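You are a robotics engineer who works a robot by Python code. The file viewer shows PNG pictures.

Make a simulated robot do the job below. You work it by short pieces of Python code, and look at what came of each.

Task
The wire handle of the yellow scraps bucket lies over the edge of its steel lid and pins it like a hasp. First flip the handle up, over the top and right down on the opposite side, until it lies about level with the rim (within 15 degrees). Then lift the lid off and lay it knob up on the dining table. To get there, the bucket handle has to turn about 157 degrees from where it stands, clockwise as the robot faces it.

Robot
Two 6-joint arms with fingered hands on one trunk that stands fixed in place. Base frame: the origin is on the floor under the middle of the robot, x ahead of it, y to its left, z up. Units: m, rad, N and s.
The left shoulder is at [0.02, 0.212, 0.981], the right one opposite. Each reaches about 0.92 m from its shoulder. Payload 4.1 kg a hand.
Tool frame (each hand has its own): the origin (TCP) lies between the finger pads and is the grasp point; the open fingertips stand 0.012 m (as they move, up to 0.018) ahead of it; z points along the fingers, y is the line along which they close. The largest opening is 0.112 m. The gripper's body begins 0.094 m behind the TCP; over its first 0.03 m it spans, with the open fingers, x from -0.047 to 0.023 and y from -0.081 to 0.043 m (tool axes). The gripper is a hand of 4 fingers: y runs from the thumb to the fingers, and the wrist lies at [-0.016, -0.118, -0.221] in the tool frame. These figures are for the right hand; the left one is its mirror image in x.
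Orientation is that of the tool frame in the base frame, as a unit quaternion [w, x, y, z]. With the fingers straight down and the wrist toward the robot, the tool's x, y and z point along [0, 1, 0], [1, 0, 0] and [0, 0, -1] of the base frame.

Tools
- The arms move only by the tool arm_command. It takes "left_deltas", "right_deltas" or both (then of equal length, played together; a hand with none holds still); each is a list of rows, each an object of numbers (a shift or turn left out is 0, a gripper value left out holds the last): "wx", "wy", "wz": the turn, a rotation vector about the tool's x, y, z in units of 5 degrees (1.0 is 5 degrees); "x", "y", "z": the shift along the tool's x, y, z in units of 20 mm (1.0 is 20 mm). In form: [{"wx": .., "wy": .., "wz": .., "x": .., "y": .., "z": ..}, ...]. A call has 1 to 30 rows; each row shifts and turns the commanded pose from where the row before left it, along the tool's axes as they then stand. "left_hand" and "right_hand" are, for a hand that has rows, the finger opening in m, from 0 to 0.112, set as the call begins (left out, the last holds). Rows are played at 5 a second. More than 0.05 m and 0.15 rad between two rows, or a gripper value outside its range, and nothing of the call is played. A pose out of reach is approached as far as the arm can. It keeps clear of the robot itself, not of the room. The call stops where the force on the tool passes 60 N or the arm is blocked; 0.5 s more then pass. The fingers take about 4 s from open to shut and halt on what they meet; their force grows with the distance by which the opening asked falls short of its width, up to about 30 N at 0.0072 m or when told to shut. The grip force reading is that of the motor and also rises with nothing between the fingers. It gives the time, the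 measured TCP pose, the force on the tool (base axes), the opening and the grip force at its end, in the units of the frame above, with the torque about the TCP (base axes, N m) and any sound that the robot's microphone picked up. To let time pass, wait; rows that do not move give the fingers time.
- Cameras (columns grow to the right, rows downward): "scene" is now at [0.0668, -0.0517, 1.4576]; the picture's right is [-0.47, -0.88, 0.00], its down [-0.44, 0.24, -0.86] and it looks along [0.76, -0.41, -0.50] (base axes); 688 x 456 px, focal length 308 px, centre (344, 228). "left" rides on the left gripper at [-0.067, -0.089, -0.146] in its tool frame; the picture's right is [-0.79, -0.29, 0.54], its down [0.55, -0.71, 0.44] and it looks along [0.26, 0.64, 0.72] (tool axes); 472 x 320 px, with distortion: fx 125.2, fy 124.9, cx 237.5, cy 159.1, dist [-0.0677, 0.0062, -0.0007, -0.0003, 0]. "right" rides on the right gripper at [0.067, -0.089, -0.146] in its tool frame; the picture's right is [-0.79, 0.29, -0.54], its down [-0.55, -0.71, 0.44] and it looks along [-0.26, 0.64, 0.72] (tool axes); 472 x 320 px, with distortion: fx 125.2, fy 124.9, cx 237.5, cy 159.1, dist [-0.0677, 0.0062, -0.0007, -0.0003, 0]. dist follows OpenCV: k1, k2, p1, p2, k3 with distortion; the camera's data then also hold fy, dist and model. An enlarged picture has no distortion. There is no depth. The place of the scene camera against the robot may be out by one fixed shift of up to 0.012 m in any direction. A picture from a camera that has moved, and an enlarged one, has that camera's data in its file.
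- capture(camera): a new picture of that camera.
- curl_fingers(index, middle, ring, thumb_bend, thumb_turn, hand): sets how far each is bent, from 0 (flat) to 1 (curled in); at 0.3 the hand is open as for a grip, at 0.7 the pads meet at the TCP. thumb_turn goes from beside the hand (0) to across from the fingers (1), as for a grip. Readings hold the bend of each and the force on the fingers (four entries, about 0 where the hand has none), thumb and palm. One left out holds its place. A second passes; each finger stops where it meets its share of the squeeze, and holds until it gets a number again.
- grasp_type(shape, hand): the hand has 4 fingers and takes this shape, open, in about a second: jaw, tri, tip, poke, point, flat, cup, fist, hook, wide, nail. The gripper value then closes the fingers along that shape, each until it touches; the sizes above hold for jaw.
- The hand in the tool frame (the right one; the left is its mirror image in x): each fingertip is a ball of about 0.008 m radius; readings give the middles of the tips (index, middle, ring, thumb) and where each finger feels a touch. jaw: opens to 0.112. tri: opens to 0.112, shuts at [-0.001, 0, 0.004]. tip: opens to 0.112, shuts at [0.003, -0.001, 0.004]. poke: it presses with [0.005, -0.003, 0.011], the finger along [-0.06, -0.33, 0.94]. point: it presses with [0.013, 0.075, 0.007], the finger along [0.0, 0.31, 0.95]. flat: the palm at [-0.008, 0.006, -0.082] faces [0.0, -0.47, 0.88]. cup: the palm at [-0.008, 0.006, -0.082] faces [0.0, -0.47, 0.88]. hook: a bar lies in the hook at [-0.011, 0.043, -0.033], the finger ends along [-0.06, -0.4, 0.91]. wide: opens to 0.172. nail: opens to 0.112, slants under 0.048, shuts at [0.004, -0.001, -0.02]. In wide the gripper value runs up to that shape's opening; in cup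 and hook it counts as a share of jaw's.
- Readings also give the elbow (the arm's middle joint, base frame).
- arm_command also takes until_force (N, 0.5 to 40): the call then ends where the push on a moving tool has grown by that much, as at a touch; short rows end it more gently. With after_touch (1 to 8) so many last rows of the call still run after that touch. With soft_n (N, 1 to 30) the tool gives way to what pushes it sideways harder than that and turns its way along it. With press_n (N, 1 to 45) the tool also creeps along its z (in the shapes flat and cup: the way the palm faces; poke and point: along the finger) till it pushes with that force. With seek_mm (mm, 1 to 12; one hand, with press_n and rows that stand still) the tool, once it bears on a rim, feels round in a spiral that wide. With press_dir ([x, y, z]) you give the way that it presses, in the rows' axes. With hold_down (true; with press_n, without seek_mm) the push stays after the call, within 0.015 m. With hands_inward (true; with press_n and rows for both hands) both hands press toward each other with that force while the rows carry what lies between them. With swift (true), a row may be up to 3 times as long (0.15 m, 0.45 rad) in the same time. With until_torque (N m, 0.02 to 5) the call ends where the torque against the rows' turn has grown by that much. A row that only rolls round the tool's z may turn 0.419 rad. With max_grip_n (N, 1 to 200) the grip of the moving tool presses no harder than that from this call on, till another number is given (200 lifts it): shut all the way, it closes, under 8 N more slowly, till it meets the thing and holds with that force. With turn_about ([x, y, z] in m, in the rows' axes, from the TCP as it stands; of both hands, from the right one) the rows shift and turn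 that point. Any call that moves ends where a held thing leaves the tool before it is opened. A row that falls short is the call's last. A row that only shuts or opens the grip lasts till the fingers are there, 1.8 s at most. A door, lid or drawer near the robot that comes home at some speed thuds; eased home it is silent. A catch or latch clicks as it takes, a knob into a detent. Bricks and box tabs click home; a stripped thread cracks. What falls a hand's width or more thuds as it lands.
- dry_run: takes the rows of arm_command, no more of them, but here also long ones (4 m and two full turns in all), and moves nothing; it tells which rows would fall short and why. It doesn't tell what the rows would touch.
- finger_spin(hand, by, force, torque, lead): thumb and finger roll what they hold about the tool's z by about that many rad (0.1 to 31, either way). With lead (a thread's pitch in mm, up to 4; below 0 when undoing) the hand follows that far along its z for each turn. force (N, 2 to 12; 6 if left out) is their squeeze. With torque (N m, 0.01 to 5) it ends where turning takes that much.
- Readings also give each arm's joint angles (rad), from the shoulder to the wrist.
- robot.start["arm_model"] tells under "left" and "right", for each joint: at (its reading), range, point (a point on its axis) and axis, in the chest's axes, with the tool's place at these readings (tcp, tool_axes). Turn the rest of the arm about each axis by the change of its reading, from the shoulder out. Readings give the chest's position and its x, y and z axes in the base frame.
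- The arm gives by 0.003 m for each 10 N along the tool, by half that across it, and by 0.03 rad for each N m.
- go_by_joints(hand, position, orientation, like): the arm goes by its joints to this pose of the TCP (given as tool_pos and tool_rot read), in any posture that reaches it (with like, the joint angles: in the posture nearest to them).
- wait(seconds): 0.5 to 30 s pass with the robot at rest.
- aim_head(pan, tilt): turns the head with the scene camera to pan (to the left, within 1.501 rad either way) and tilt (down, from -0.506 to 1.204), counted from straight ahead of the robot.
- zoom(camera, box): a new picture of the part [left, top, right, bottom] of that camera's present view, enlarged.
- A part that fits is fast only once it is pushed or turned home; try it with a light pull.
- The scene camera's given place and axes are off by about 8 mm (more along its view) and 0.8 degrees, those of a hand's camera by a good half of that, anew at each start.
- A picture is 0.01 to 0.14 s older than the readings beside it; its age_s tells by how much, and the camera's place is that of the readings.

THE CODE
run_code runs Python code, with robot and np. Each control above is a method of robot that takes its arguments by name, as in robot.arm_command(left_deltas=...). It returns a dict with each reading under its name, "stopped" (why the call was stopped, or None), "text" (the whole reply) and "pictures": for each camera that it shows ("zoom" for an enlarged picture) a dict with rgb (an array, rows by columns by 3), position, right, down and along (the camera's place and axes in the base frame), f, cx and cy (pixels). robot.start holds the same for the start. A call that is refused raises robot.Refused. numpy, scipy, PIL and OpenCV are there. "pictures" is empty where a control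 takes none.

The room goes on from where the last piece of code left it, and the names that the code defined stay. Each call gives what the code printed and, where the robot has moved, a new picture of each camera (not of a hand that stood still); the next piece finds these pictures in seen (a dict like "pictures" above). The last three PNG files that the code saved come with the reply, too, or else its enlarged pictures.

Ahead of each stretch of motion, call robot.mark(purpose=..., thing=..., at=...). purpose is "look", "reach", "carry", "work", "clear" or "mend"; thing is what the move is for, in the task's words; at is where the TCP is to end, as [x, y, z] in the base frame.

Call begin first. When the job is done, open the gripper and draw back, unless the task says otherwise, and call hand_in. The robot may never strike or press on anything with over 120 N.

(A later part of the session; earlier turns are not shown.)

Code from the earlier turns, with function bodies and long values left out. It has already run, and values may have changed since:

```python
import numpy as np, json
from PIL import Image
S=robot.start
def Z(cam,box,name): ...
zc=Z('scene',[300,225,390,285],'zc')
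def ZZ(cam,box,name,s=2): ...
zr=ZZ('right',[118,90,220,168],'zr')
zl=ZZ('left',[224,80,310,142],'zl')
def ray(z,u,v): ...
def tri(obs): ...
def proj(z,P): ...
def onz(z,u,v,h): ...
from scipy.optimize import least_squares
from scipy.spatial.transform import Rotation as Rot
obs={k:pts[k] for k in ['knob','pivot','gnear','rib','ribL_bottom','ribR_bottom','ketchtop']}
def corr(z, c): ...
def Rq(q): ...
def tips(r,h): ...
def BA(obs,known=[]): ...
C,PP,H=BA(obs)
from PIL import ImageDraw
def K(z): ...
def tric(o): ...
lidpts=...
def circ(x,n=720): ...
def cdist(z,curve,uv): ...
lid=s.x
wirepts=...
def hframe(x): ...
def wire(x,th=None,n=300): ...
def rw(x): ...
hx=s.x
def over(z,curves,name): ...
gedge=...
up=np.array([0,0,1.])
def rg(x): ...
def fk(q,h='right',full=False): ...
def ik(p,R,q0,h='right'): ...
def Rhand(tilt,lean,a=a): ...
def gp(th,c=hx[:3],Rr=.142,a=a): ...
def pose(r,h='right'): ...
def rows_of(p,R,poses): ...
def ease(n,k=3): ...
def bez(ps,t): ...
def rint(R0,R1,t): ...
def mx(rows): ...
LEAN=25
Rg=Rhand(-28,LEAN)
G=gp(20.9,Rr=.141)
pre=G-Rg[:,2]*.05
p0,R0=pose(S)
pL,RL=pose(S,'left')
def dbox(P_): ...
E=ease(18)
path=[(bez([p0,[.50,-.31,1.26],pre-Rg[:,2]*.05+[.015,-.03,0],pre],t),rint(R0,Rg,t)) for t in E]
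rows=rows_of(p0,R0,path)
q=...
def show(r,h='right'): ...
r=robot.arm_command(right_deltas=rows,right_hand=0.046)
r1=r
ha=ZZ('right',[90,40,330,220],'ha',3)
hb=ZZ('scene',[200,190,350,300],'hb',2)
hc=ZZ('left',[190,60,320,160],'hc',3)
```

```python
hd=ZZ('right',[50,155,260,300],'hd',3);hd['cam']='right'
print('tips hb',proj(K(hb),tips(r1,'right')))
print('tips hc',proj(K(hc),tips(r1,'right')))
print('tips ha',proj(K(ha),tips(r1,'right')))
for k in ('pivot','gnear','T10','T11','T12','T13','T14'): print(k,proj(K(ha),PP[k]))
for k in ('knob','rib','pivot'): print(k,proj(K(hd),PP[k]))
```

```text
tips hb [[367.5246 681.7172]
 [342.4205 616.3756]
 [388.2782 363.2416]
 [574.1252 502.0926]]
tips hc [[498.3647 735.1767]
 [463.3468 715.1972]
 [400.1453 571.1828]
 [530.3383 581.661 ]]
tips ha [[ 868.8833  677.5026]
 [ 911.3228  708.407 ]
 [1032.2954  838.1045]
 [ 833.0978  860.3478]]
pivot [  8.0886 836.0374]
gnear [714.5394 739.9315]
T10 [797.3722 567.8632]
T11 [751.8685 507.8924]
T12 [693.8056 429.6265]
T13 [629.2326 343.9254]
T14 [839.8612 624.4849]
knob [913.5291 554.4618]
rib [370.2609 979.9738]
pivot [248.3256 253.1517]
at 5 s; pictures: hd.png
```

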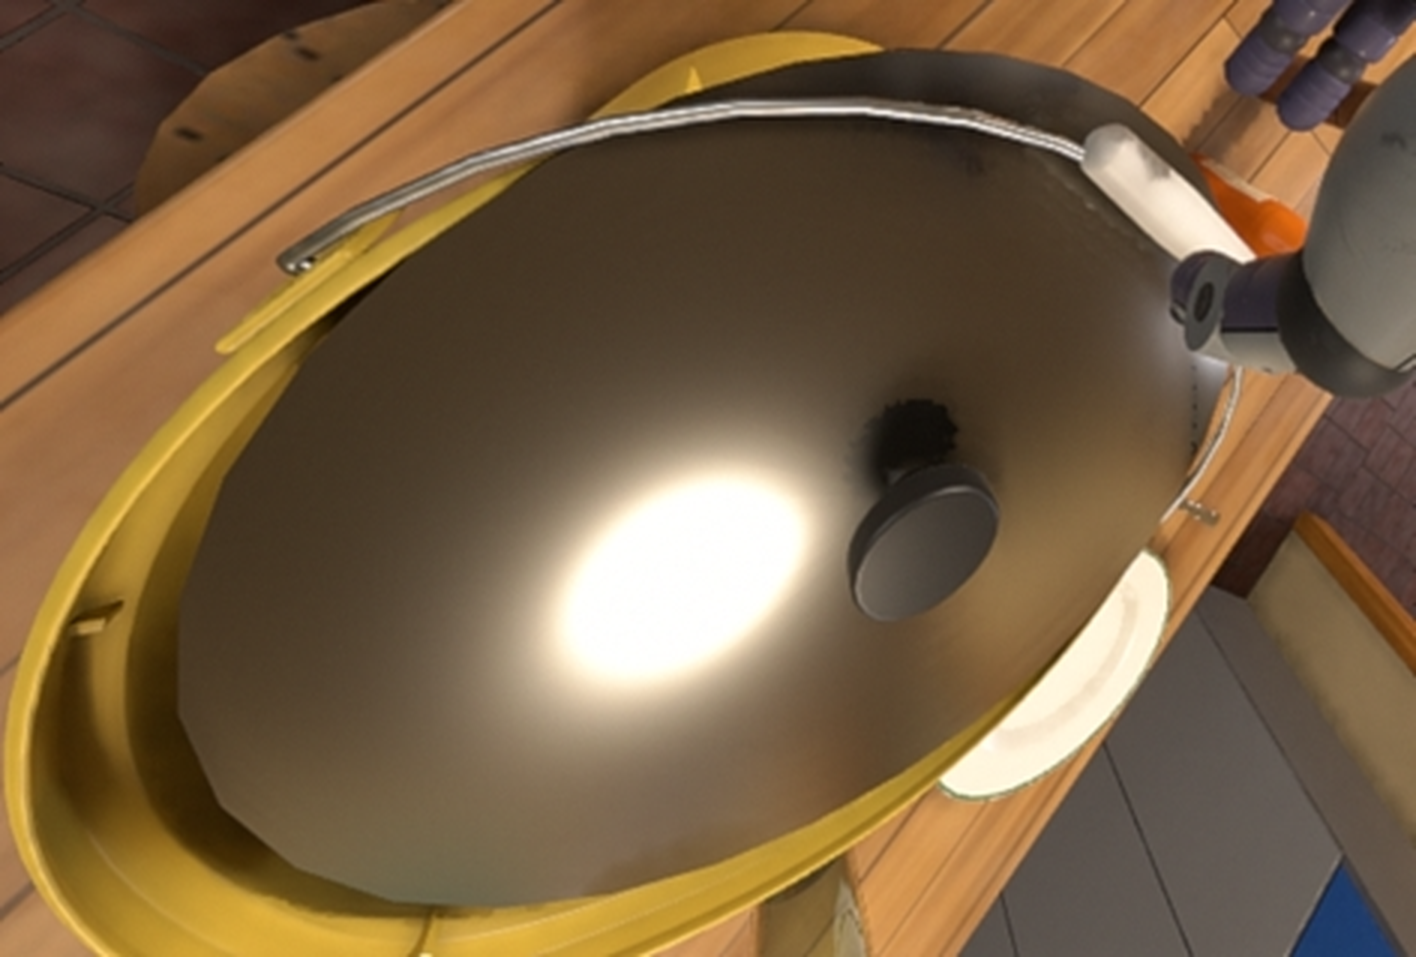

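```python
obs2={k:list(v) for k,v in obs.items()}
obs2['pivot'].append((hd,293,264));obs2['gnear'].append((hd,1086,157));obs2['knob'].append((hd,926,551))
obs2['T10'].append((ha,798,580));obs2['T11'].append((ha,754,520));obs2['T12'].append((ha,698,444));obs2['T13'].append((ha,635,360));obs2['T14'].append((ha,840,636))
T_=tips(r1,'right')
known=[(hb,377,678,T_[0],5),(hb,352,610,T_[1],5),(hb,584,497,T_[3],7),(hc,503,727,T_[0],3),(hc,467,707,T_[1],3),(hc,535,573,T_[3],4),(ha,865,680,T_[0],3),(ha,908,709,T_[1],3)]
C,PP,H=BA(obs2,known)
lidpts.append((hd,[(180,710),(185,600),(220,495),(300,370),(222,805),(297,866),(400,900),(700,100),(900,50),(1050,68),(1130,104),(1100,605),(1000,706)]))
s=least_squares(lambda x:np.concatenate([cdist(z,circ(x),uv) for z,uv in lidpts]),lid,x_scale=.01);lid=s.x;print('lid',lid[:4],np.degrees(lid[4:]),np.std(s.fun))
wirepts.append((hd,[(350,221),(470,166),(600,128),(735,107),(860,107),(970,120),(1060,147),(1234,400),(1205,460),(1175,503)]))
s=least_squares(rw,hx,x_scale=.01);hx=s.x;print('handle',hx[:3],np.degrees(hx[3:5]),hx[5:],np.std(s.fun))
a,l=hframe(hx)
gedge.append((hd,[(1150,150),(1200,198),(1245,248),(1100,190),(1140,225),(1170,252)]))
s=least_squares(rg,[.132,.052,.01],x_scale=.01);gx=s.x;print(s.x,s.fun.round(1),np.hypot(*s.x[:2]),np.degrees(np.arctan2(s.x[1],s.x[0])))
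print('G',hx[:3]+l*gx[0]+up*gx[1])
```

```text
cost 26.31243684665671 n 238 h 0.7594679314813073 0.003957983286284536
scene [-0.0025 -0.0032 -0.0106] [ 0.2146 -0.1607 -0.3285]
right [ 0.0004 -0.0015  0.0024] [-0.0808  0.4224  0.5233]
left [0.0024 0.0056 0.0032] [ 0.0588 -0.2463  0.0216]
knob [ 0.6018 -0.243   1.0724] [0.0021 0.0011 0.0022]
pivot [ 0.4586 -0.2521  1.0061] [0.0009 0.0008 0.0019]
gnear [ 0.5742 -0.1345  1.0567] [0.0022 0.0006 0.0023]
rib [ 0.584  -0.4011  1.0179] [0.0025 0.002  0.0028]
ribL_bottom [ 0.4926 -0.1861  0.9664] [0.0018 0.0006 0.0028]
ribR_bottom [ 0.4752 -0.3225  0.9681] [0.0018 0.0014 0.0029]
ketchtop [ 0.8653 -0.117   0.9679] [0.0109 0.0019 0.0072]
T1 [ 1.1403 -0.98    0.7591] [0.0074 0.0069 0.005 ]
T2 [ 0.353  -0.8915  0.7595] [0.0027 0.0061 0.0048]
T3 [ 0.5651 -0.534   0.7595] [0.0024 0.0028 0.004 ]
T4 [ 0.4932 -0.5269  0.7595] [0.0019 0.0027 0.004 ]
T5 [ 0.7147 -0.5506  0.7595] [0.0029 0.0029 0.004 ]
T6 [ 0.6425 -0.5416  0.7595] [0.0025 0.0028 0.004 ]
T7 [ 0.3836 -0.8498  0.7594] [0.0025 0.0048 0.004 ]
T8 [ 0.4544 -0.8596  0.7595] [0.0026 0.0048 0.004 ]
T9 [ 0.604  -0.8758  0.7595] [0.003  0.0049 0.004 ]
T10 [0.7051 0.0224 0.7595] [0.0031 0.0014 0.004 ]
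T11 [0.6342 0.0302 0.7594] [0.0026 0.0014 0.004 ]
T12 [0.5568 0.0397 0.7595] [0.0022 0.0015 0.004 ]
T13 [0.4847 0.0477 0.7594] [0.0018 0.0016 0.004 ]
T14 [0.7824 0.0135 0.7595] [0.0037 0.0014 0.004 ]
T15 [0.966  0.3286 0.7595] [0.0055 0.003  0.004 ]
T16 [0.8939 0.3366 0.7595] [0.005  0.0031 0.004 ]
f1 [ 2.3883 -1.3626  1.347 ] [0.0643 0.0373 0.0057]
f2 [ 2.3888 -1.2119  1.4484] [0.0594 0.0306 0.0049]
f3 [ 2.3646 -1.6456  1.1418] [0.0721 0.0515 0.0112]
f4 [ 2.139  -1.4024  0.7564] [0.0612 0.0409 0.0216]
f5 [ 2.1856 -1.0926  0.7522] [0.0601 0.0301 0.0208]
f6 [ 2.102  -1.7171  0.7576] [0.0621 0.0522 0.0223]
f7 [ 2.3521 -1.1927  1.2498] [0.061  0.0312 0.0071]
f8 [ 2.5109 -1.7798  1.3209] [0.0806 0.0587 0.007 ]
lid [ 0.6054 -0.2444  1.0268  0.1337] [-0.3201  0.0593] 1.897791133341885
handle [ 0.6018 -0.2685  1.0063] [-6.6111 21.2363] [0.1452 0.146 ] 1.0410626588131662
[0.1353 0.052  0.0095] [ 0.4  1.2  0.4 -0.8  0.4 -0.1  0.3  0.6  0.1 -0.2  0.4 -0.5 -0.5 -0.5
 -0.8 -0.6 -0.  -0.5 -0.5  0.  -1.2  0.8  0.8  0.9] 0.1449880510889507 21.017582287442263
G [ 0.6174 -0.1341  1.0583]
at 5 s; pictures: none, as the robot has not moved
```

```python
HC=hx[:3].copy();RR=0.145;TH0=21.0
G=gp(TH0,HC,RR,a);TI0=-25
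Rg=Rhand(TI0,LEAN,a)
p,R=pose(r)
path=[(bez([p,G-Rg[:,2]*.035,G],t),rint(R,Rg,min(1,t*1.5))) for t in ease(8,2)]
rows=rows_of(p,R,path);print(mx(rows))
robot.mark(purpose='reach',thing='wire handle of the yellow scraps bucket',at=[float(v) for v in G])
r=robot.arm_command(right_deltas=rows,right_hand=0.037,until_force=4);show(r)
def look(b1=[170,130,290,230],b2=[215,215,335,305],b3=[205,75,315,155]):
    global ha2,hb2,hc2
    ha2=ZZ('right',b1,'ha2',2);ha2['cam']='right'
    hb2=ZZ('scene',b2,'hb2',2);hb2['cam']='scene'
    hc2=ZZ('left',b3,'hc2',3);hc2['cam']='left'
look()
```

```text
(np.float64(0.009792332948426888), np.float64(0.01133948664034091))
t 8.1 stopped None
  right_tool_pos [0.6169, -0.1336, 1.0592]
  right_tool_rot [0.199, 0.008, 0.954, -0.224]
  right_force [-0.3, -0.5, -0.3]
  right_torque [-0.01, -0.01, -0.02]
  right_grip_width 0.0351
  right_gripper_force 0.1
  right_shape tri
  right_bend [0.56, 0.57, 0.94, 0.58, 1.0]
  right_finger forces [0.1, 0.0, 0.0, 0.1, 0.0, 0.1]
  right_fingertips [[0.0078, 0.0266, 0.0036], [-0.0109, 0.0259, 0.0047], [-0.0269, -0.0215, -0.046], [0.0, -0.027, 0.0038]]
  right_joint angles [-0.433, 0.654, 0.0, 1.11, -0.304, 1.107, -1.216]
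  right_elbow [0.2557, -0.2036, 1.2721]
  right joints allow a turn about the tool's z of [0.524, -0.349]
at 8 s; pictures: scene, right, ha2.png, hb2.png, hc2.png
```

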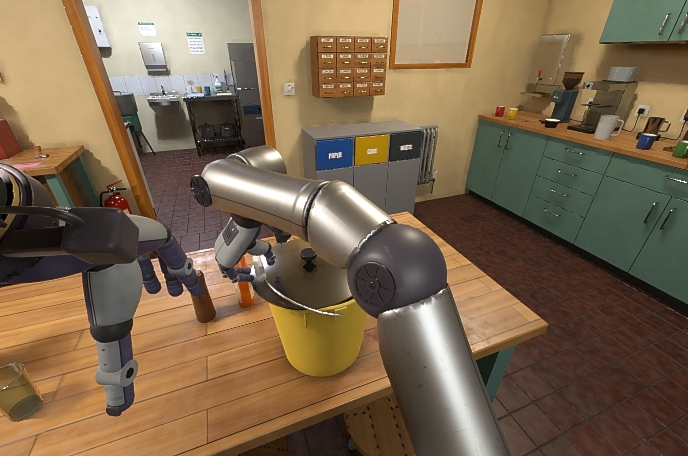

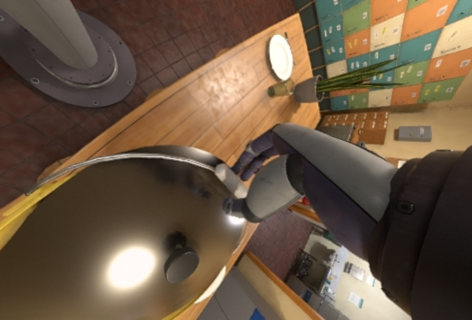

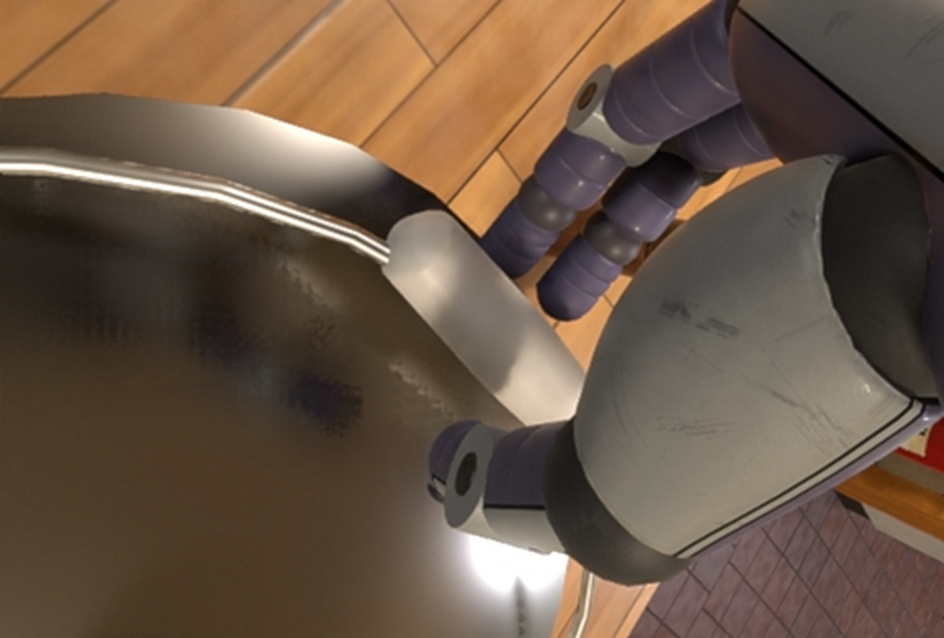

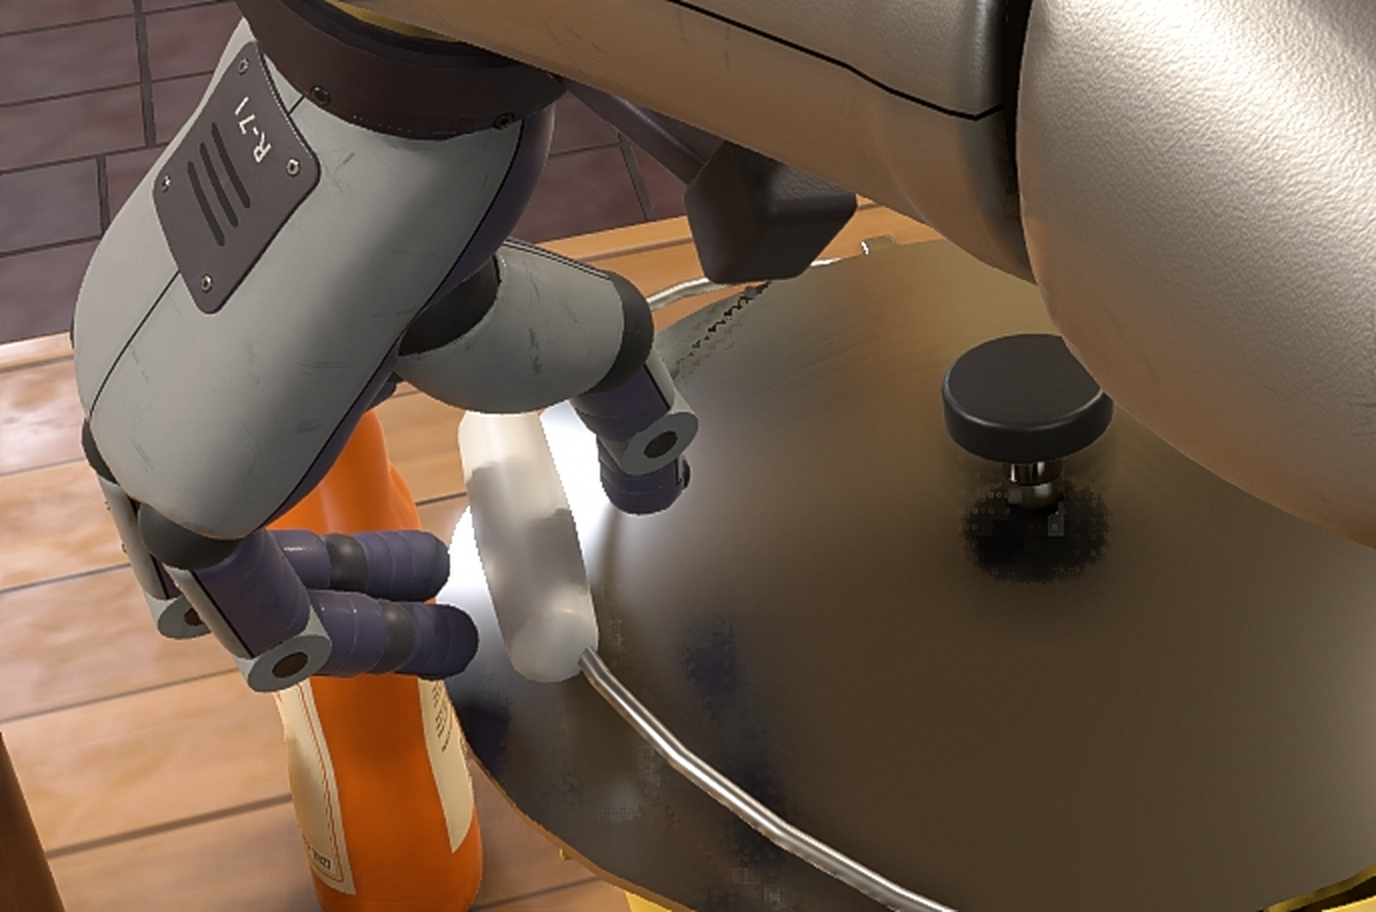

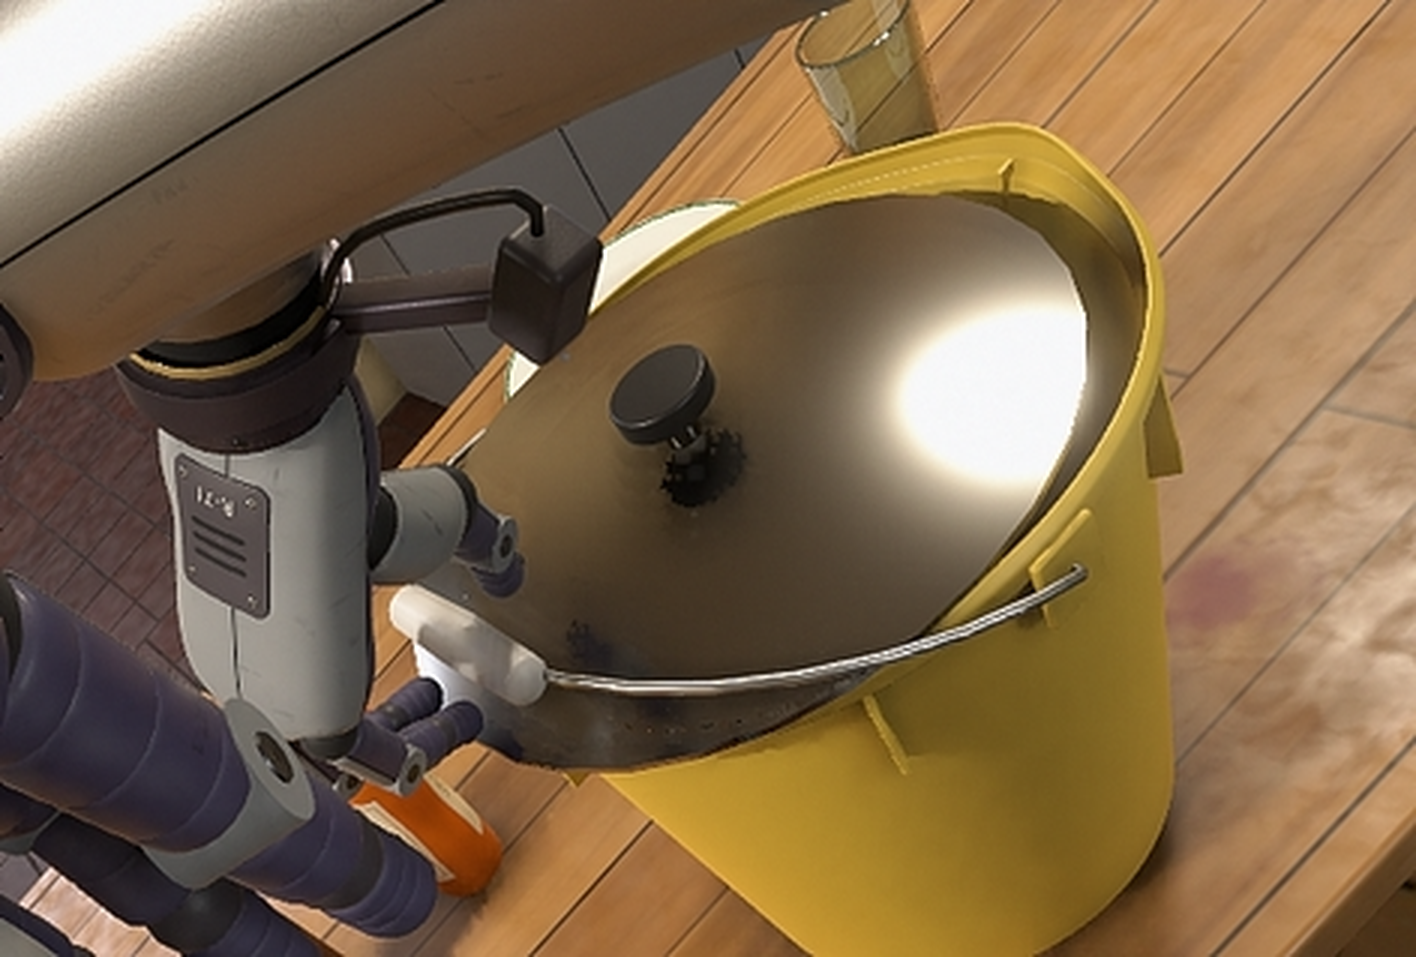

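```python
r=robot.arm_command(right_deltas=[{}],right_hand=0.0,max_grip_n=4);show(r)
look()
```

```text
t 9.6 stopped None
  left_mean force [-0.11, -0.08, -0.16]
  right_tool_pos [0.6168, -0.1332, 1.0594]
  right_tool_rot [0.198, 0.009, 0.954, -0.224]
  right_force [-0.7, 1.4, 0.7]
  right_mean force [-0.13, 0.39, -0.08]
  right_torque [-0.01, 0.01, 0.02]
  right_grip_width 0.0148
  right_gripper_force 3.1
  right_shape tri
  right_bend [0.65, 0.64, 0.96, 0.64, 1.0]
  right_finger forces [1.4, 3.3, 0.0, 0.0, 3.6, 0.0]
  right_fingertips [[0.0064, 0.0133, 0.005], [-0.0113, 0.015, 0.0045], [-0.0273, -0.0228, -0.0515], [0.0002, -0.0176, 0.0029]]
  right_touch [[0.0054, 0.0089, 0.0017], [-0.0107, 0.0092, 0.0045], None, [-0.0003, -0.0107, 0.0021]]
  right_joint angles [-0.433, 0.654, 0.0, 1.11, -0.302, 1.107, -1.218]
  right_elbow [0.2557, -0.2036, 1.2721]
  right joints allow a turn about the tool's z of [0.524, -0.349]
at 10 s; pictures: scene, right, ha2.png, hb2.png, hc2.png
```

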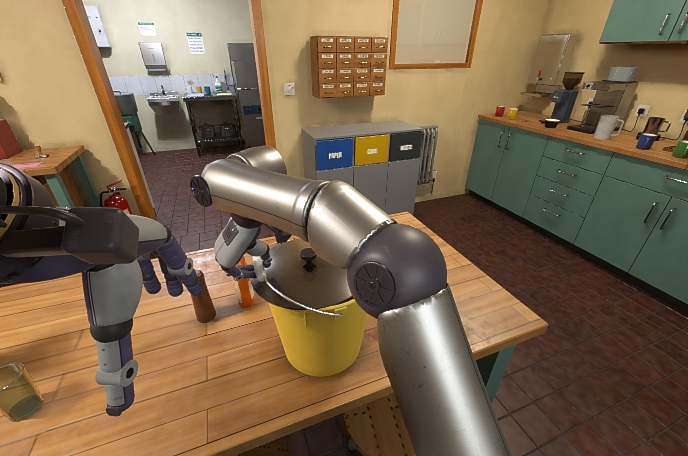

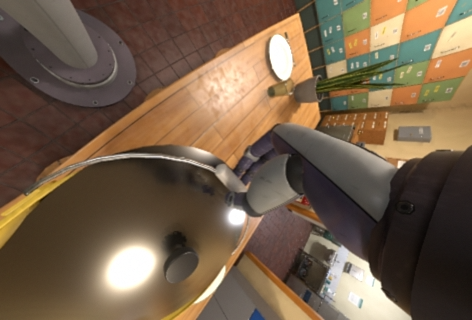

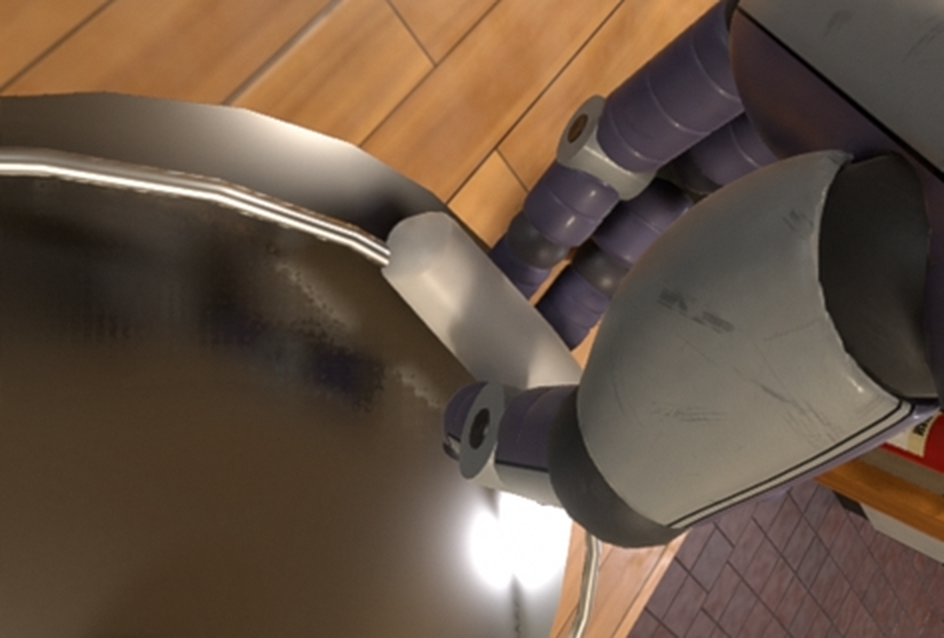

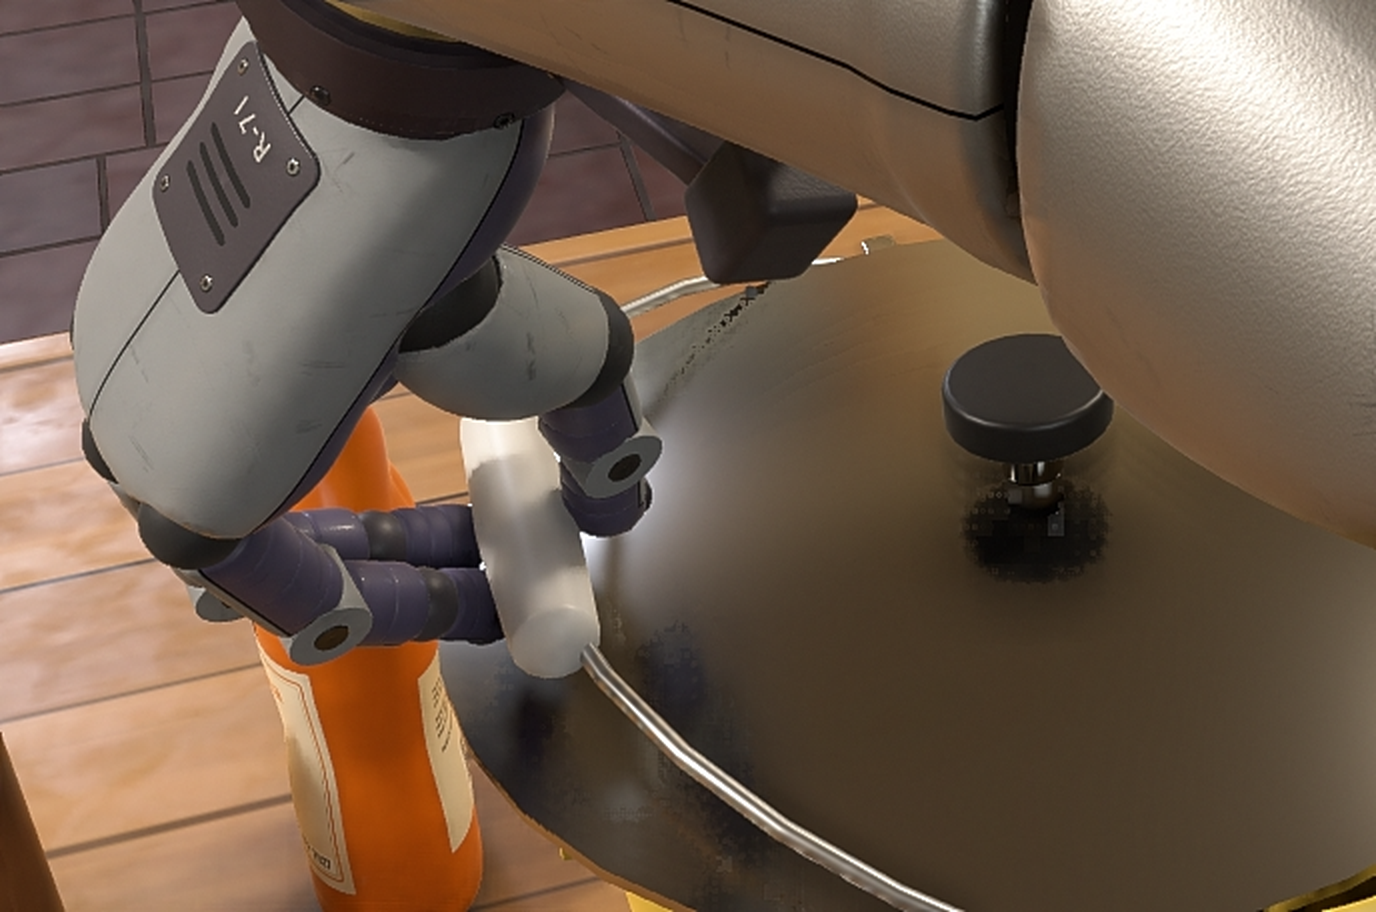

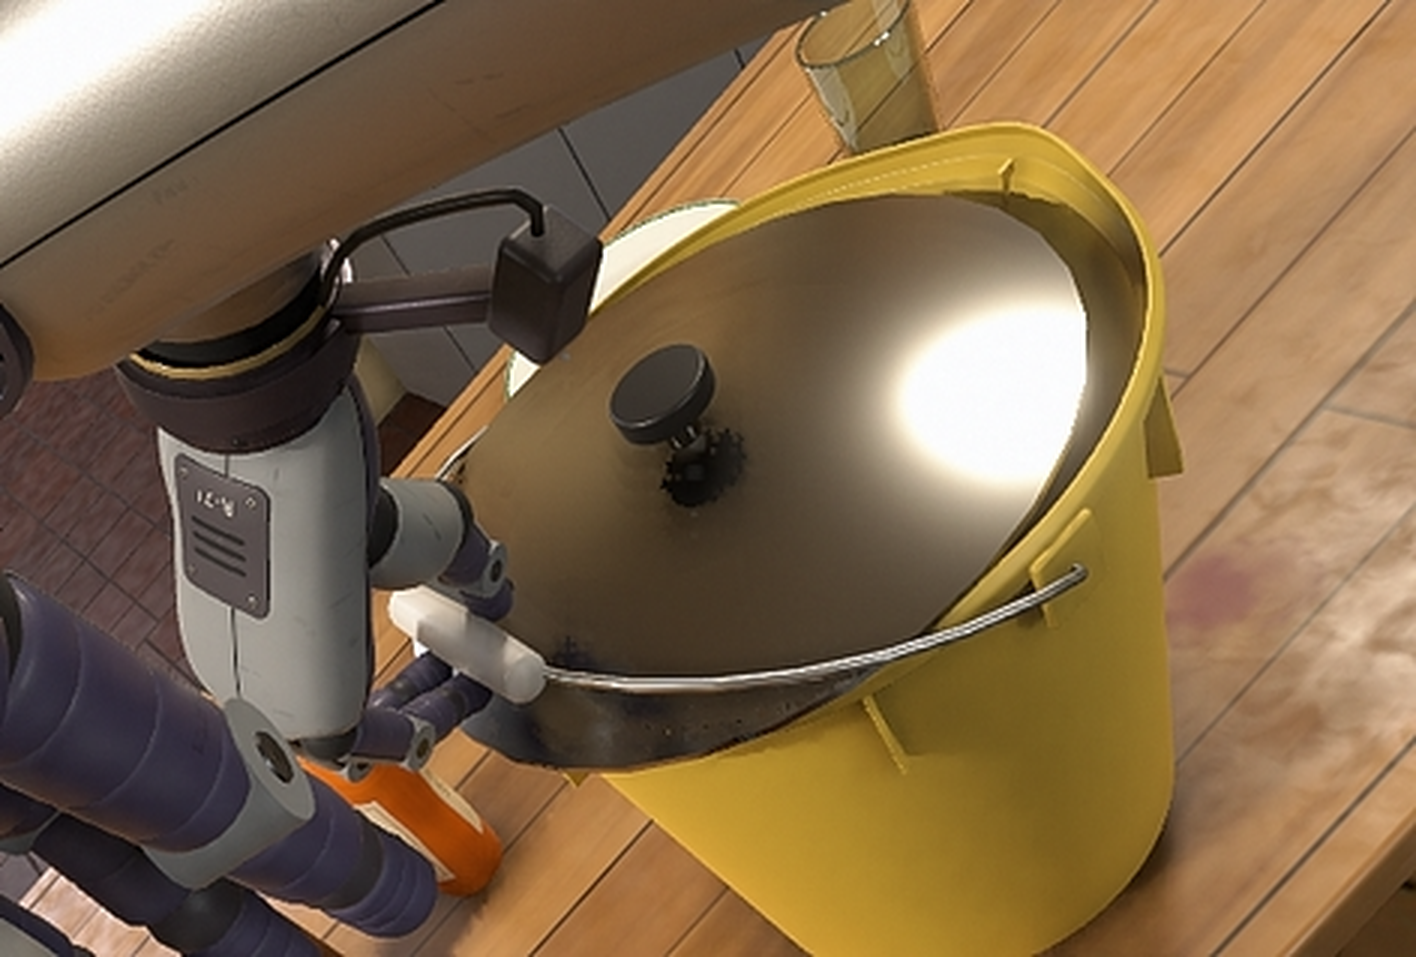

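```python
rimo=[(zr,[(720,213),(760,254),(800,311),(825,370),(836,410),(836,435),(822,462),(790,496),(750,532),(700,558),(640,571),(560,571)]),
(zl,[(430,119),(520,82),(600,58),(650,48),(680,50),(710,67),(750,102),(780,140),(795,190),(795,250)]),
(zc,[(230,83),(330,98),(430,128),(510,166),(560,198),(590,236),(603,290),(603,350),(596,410)]),
(hd,[(215,360),(125,450),(55,560),(18,660),(5,750),(15,850),(45,920)])]
def loc(P_): d=np.asarray(P_)-HC;return np.stack([d@a,d@l,d[...,2]],-1)
im=Image.new('RGB',(1400,1000),'white');d=ImageDraw.Draw(im)
for j,h in enumerate((1.016,1.022,1.028)):
    f=lambda q:(700+q[0]*4000,j*330+20+(-q[1]-.085)*4000)
    t=np.linspace(.65,np.pi-.65,60);d.line([f((.146*np.cos(x),-.146*np.sin(x))) for x in t],fill='gray')
    for (z,uv),col in zip(rimo,('red','green','blue','black')):
        Q=np.array([loc(onz(K(z),u,v,h)) for u,v in uv]);print(h,col,Q[:,1].min().round(4),np.hypot(Q[:,0],Q[:,1]).round(3))
        Q=Q[Q[:,1]<-.085];d.line([f(q) for q in Q],fill=col,width=2)
im.save('rim.png')
q=np.array(r['right_joint angles'])
for th,ti in [(21,-25),(40,-9),(60,2),(90,10),(120,16),(145,25),(170,40),(180,45)]:
    q,e=ik(gp(th,HC,RR,a),Rhand(ti,LEAN,a),q);print(th,ti,q.round(2),round(e,4))
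```

```text
1.016 red -0.1508 [0.146 0.144 0.144 0.146 0.15  0.151 0.147 0.14  0.139 0.138 0.137 0.135]
1.016 green -0.1561 [0.155 0.152 0.155 0.158 0.156 0.15  0.142 0.14  0.138 0.138]
1.016 blue -0.1521 [0.153 0.152 0.151 0.152 0.154 0.152 0.145 0.14  0.139]
1.016 black -0.1216 [0.14  0.141 0.141 0.141 0.141 0.142 0.144]
1.022 red -0.149 [0.139 0.138 0.139 0.142 0.147 0.149 0.146 0.14  0.14  0.14  0.139 0.138]
1.022 green -0.1499 [0.144 0.143 0.147 0.15  0.15  0.144 0.139 0.138 0.138 0.14 ]
1.022 blue -0.148 [0.143 0.143 0.144 0.146 0.149 0.148 0.142 0.139 0.14 ]
1.022 black -0.115 [0.14  0.141 0.14  0.139 0.138 0.139 0.14 ]
1.028 red -0.1472 [0.133 0.132 0.134 0.139 0.145 0.147 0.145 0.14  0.141 0.142 0.142 0.141]
1.028 green -0.1438 [0.134 0.134 0.139 0.144 0.144 0.14  0.136 0.137 0.139 0.143]
1.028 blue -0.1438 [0.134 0.134 0.136 0.14  0.144 0.144 0.141 0.139 0.141]
1.028 black -0.1084 [0.141 0.14  0.139 0.137 0.136 0.135 0.136]
21 -25 [-0.43  0.66  0.    1.1  -0.3   1.11 -1.22] 0.0
40 -9 [-0.31  0.57  0.    1.    0.01  1.14 -1.4 ] 0.0
60 2 [-0.18  0.54  0.    0.87  0.25  1.26 -1.52] 0.0
90 10 [ 0.02  0.56  0.    0.67  0.45  1.46 -1.62] 0.0
120 16 [ 0.23  0.62  0.    0.53  0.63  1.61 -1.71] 0.0
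145 25 [ 0.42  0.69  0.    0.51  0.84  1.67 -1.82] 0.0
170 40 [ 0.59  0.81  0.    0.56  1.11  1.72 -1.93] 0.0
180 45 [ 0.63  0.86  0.    0.58  1.19  1.74 -1.98] 0.0
at 10 s; pictures: rim.png
```

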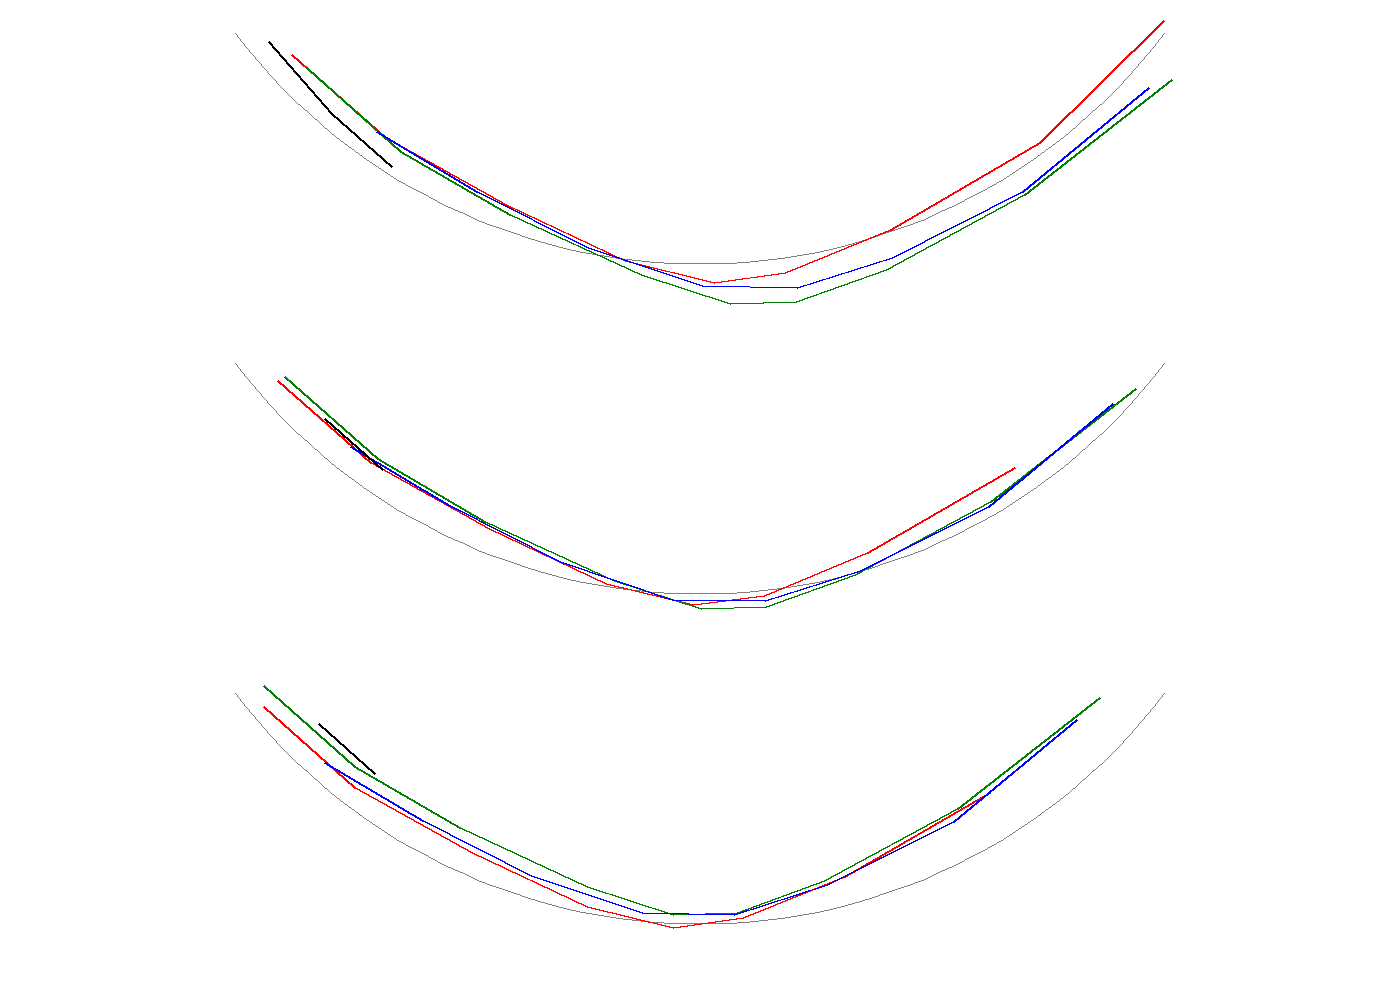

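```python
from scipy.interpolate import PchipInterpolator
tilt=PchipInterpolator([21,50,90,130,165,185],[-25,-8,4,13,22,27])
def arc(t0,t1,n,k=2): return [(gp(t0+(t1-t0)*s_,HC,RR,a),Rhand(float(tilt(t0+(t1-t0)*s_)),LEAN,a)) for s_ in ease(n,k)]
p,R=pose(r)
path=arc(21.3,85,13);rows=rows_of(p,R,path);print(mx(rows))
robot.mark(purpose='work',thing='wire handle of the yellow scraps bucket',at=[float(v) for v in gp(169,HC,RR,a)])
r=robot.arm_command(right_deltas=rows);show(r);print(path[-1][0])
look(b2=[245,170,395,330],b3=[205,60,315,160])
```

```text
(np.float64(0.013429140543769947), np.float64(0.06267649278620945))
t 12.7 stopped None
  right_tool_pos [0.6041, -0.2565, 1.1493]
  right_tool_rot [0.217, 0.062, 0.974, 0.011]
  right_force [-1.2, 0.4, -3.4]
  right_torque [0.01, -0.02, 0.0]
  right_grip_width 0.0136
  right_gripper_force 3.7
  right_shape tri
  right_bend [0.66, 0.65, 1.0, 0.65, 1.0]
  right_finger forces [1.2, 2.7, 0.0, 0.0, 5.0, 0.0]
  right_fingertips [[0.0072, 0.0146, 0.0043], [-0.011, 0.0142, 0.0053], [-0.0272, -0.0233, -0.0575], [0.002, -0.0183, 0.0039]]
  right_touch [[0.0055, 0.0077, 0.0011], [-0.0107, 0.0082, 0.0054], None, [-0.0001, -0.0119, 0.0015]]
  right_joint angles [-0.07, 0.555, 0.0, 0.691, 0.297, 1.435, -1.576]
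  right_elbow [0.2458, -0.2999, 1.266]
  right joints allow a turn about the tool's z of [0.873, -0.175]
[ 0.6033 -0.256   1.1507]
at 13 s; pictures: scene, right, ha2.png, hb2.png, hc2.png
```

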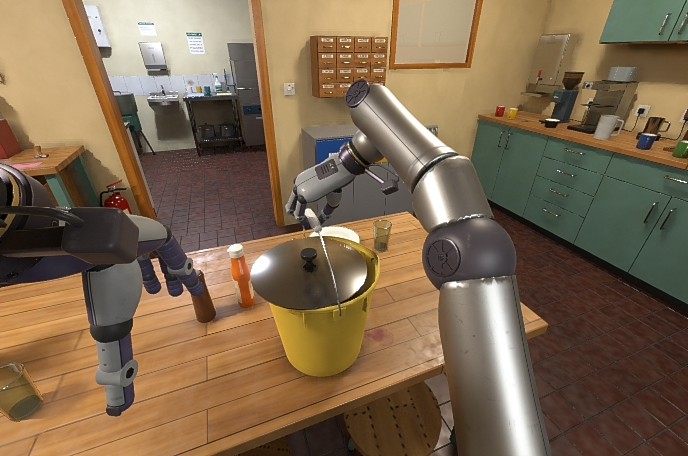

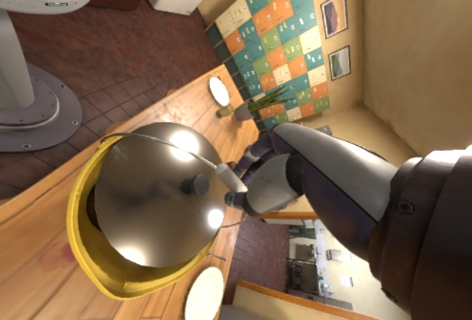

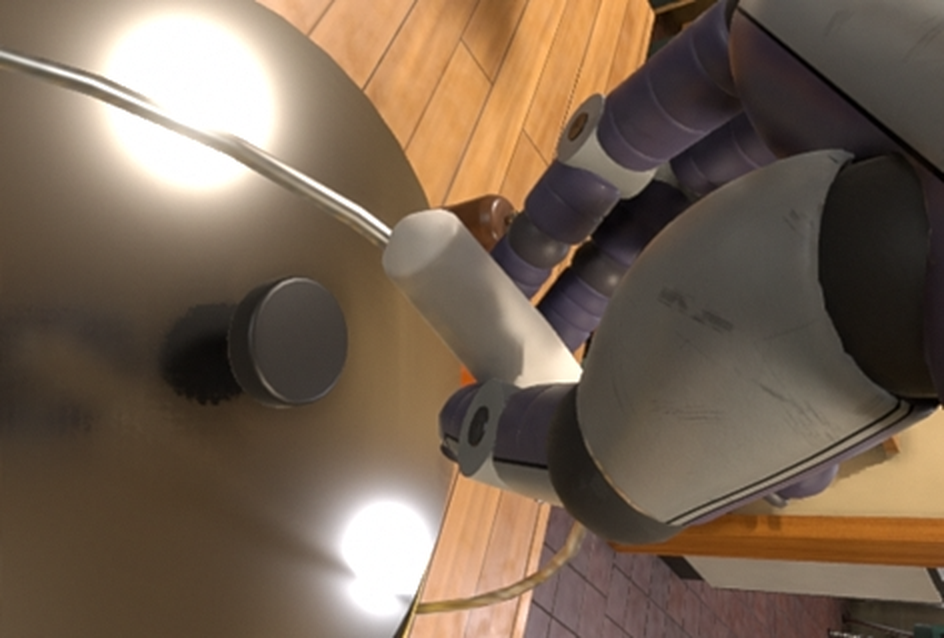

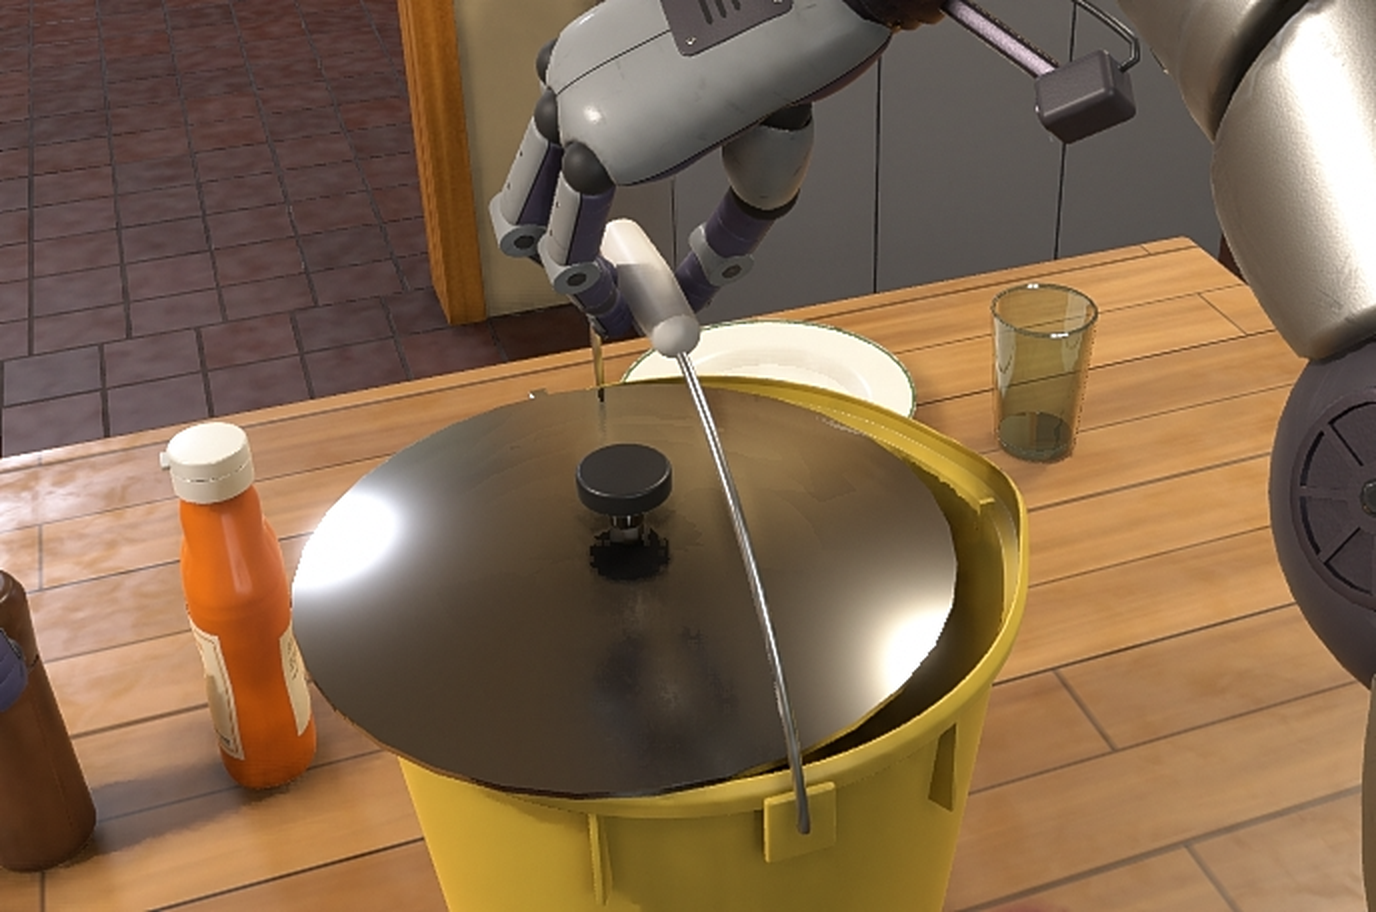

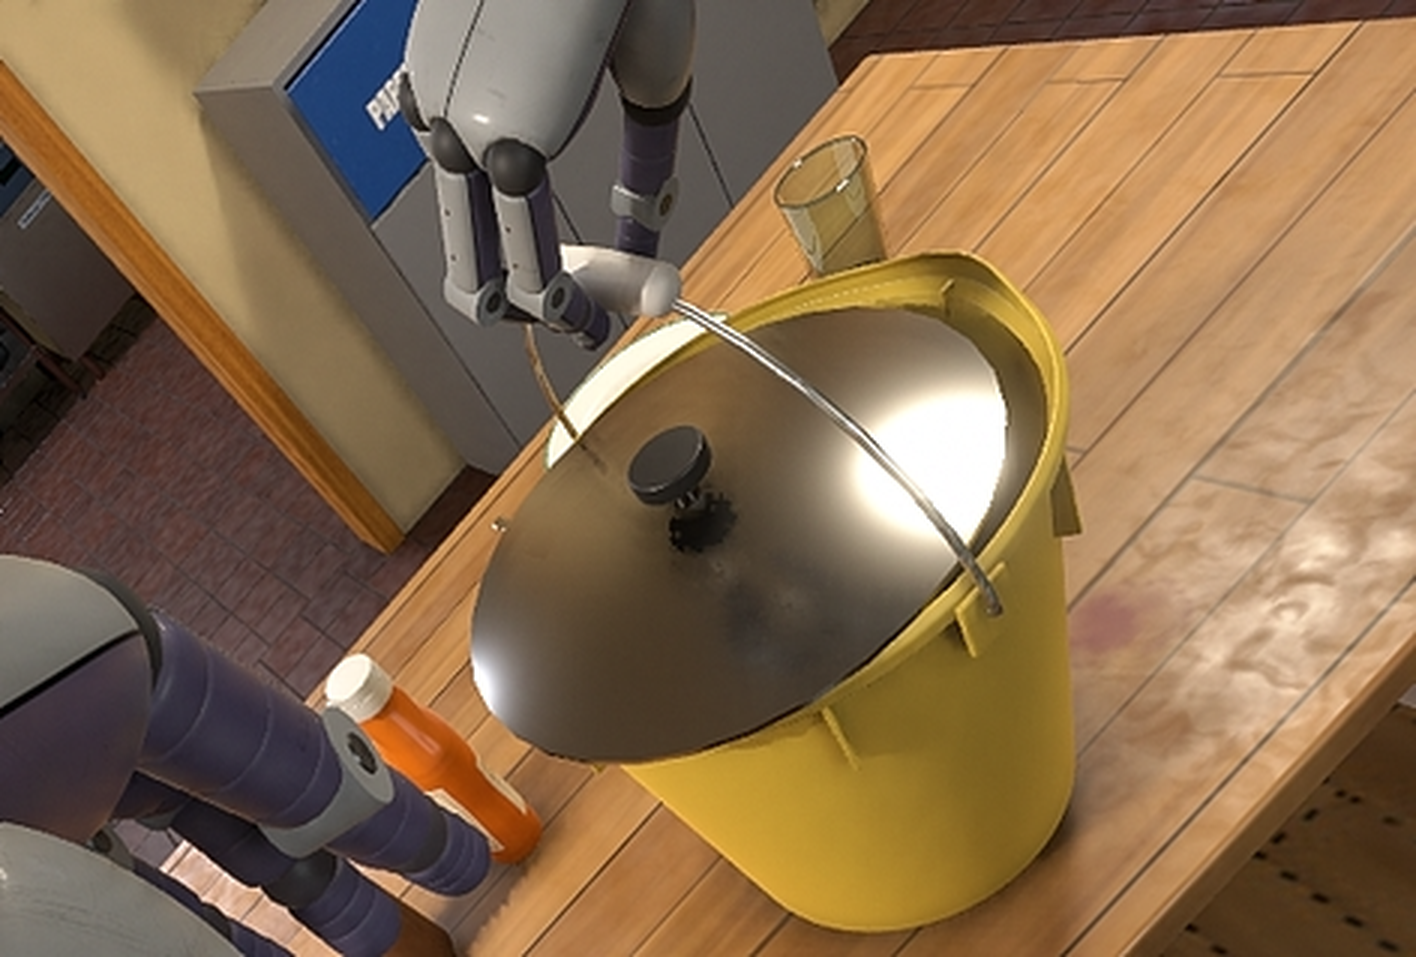

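```python
RR=0.1432
p,R=pose(r)
path=arc(85,160,15);rows=rows_of(p,R,path);print(mx(rows))
r=robot.arm_command(right_deltas=rows);show(r);print(path[-1][0])
look(b2=[290,210,420,330],b3=[235,60,335,140])
```

```text
(np.float64(0.013384292101875687), np.float64(0.024562190666112843))
t 16.1 stopped None
  right_tool_pos [0.5855, -0.403, 1.0548]
  right_tool_rot [0.225, 0.091, 0.956, 0.163]
  right_force [0.3, 0.6, -0.2]
  right_torque [0.03, -0.01, 0.01]
  right_grip_width 0.0135
  right_gripper_force 4.0
  right_shape tri
  right_bend [0.67, 0.65, 1.0, 0.65, 1.0]
  right_finger forces [0.1, 2.1, 0.0, 0.1, 2.2, 0.0]
  right_fingertips [[0.0074, 0.0127, 0.0042], [-0.0113, 0.0146, 0.005], [-0.0272, -0.0233, -0.0575], [0.0003, -0.015, 0.0029]]
  right_touch [None, [-0.012, 0.009, 0.003], None, [-0.0007, -0.0086, -0.0005]]
  right_joint angles [0.433, 0.681, 0.0, 0.609, 0.773, 1.621, -1.929]
  right_elbow [0.2584, -0.4056, 1.1937]
  right joints allow a turn about the tool's z of [1.571, -0.175]
[ 0.5863 -0.4022  1.0553]
at 16 s; pictures: scene, right, ha2.png, hb2.png, hc2.png
```

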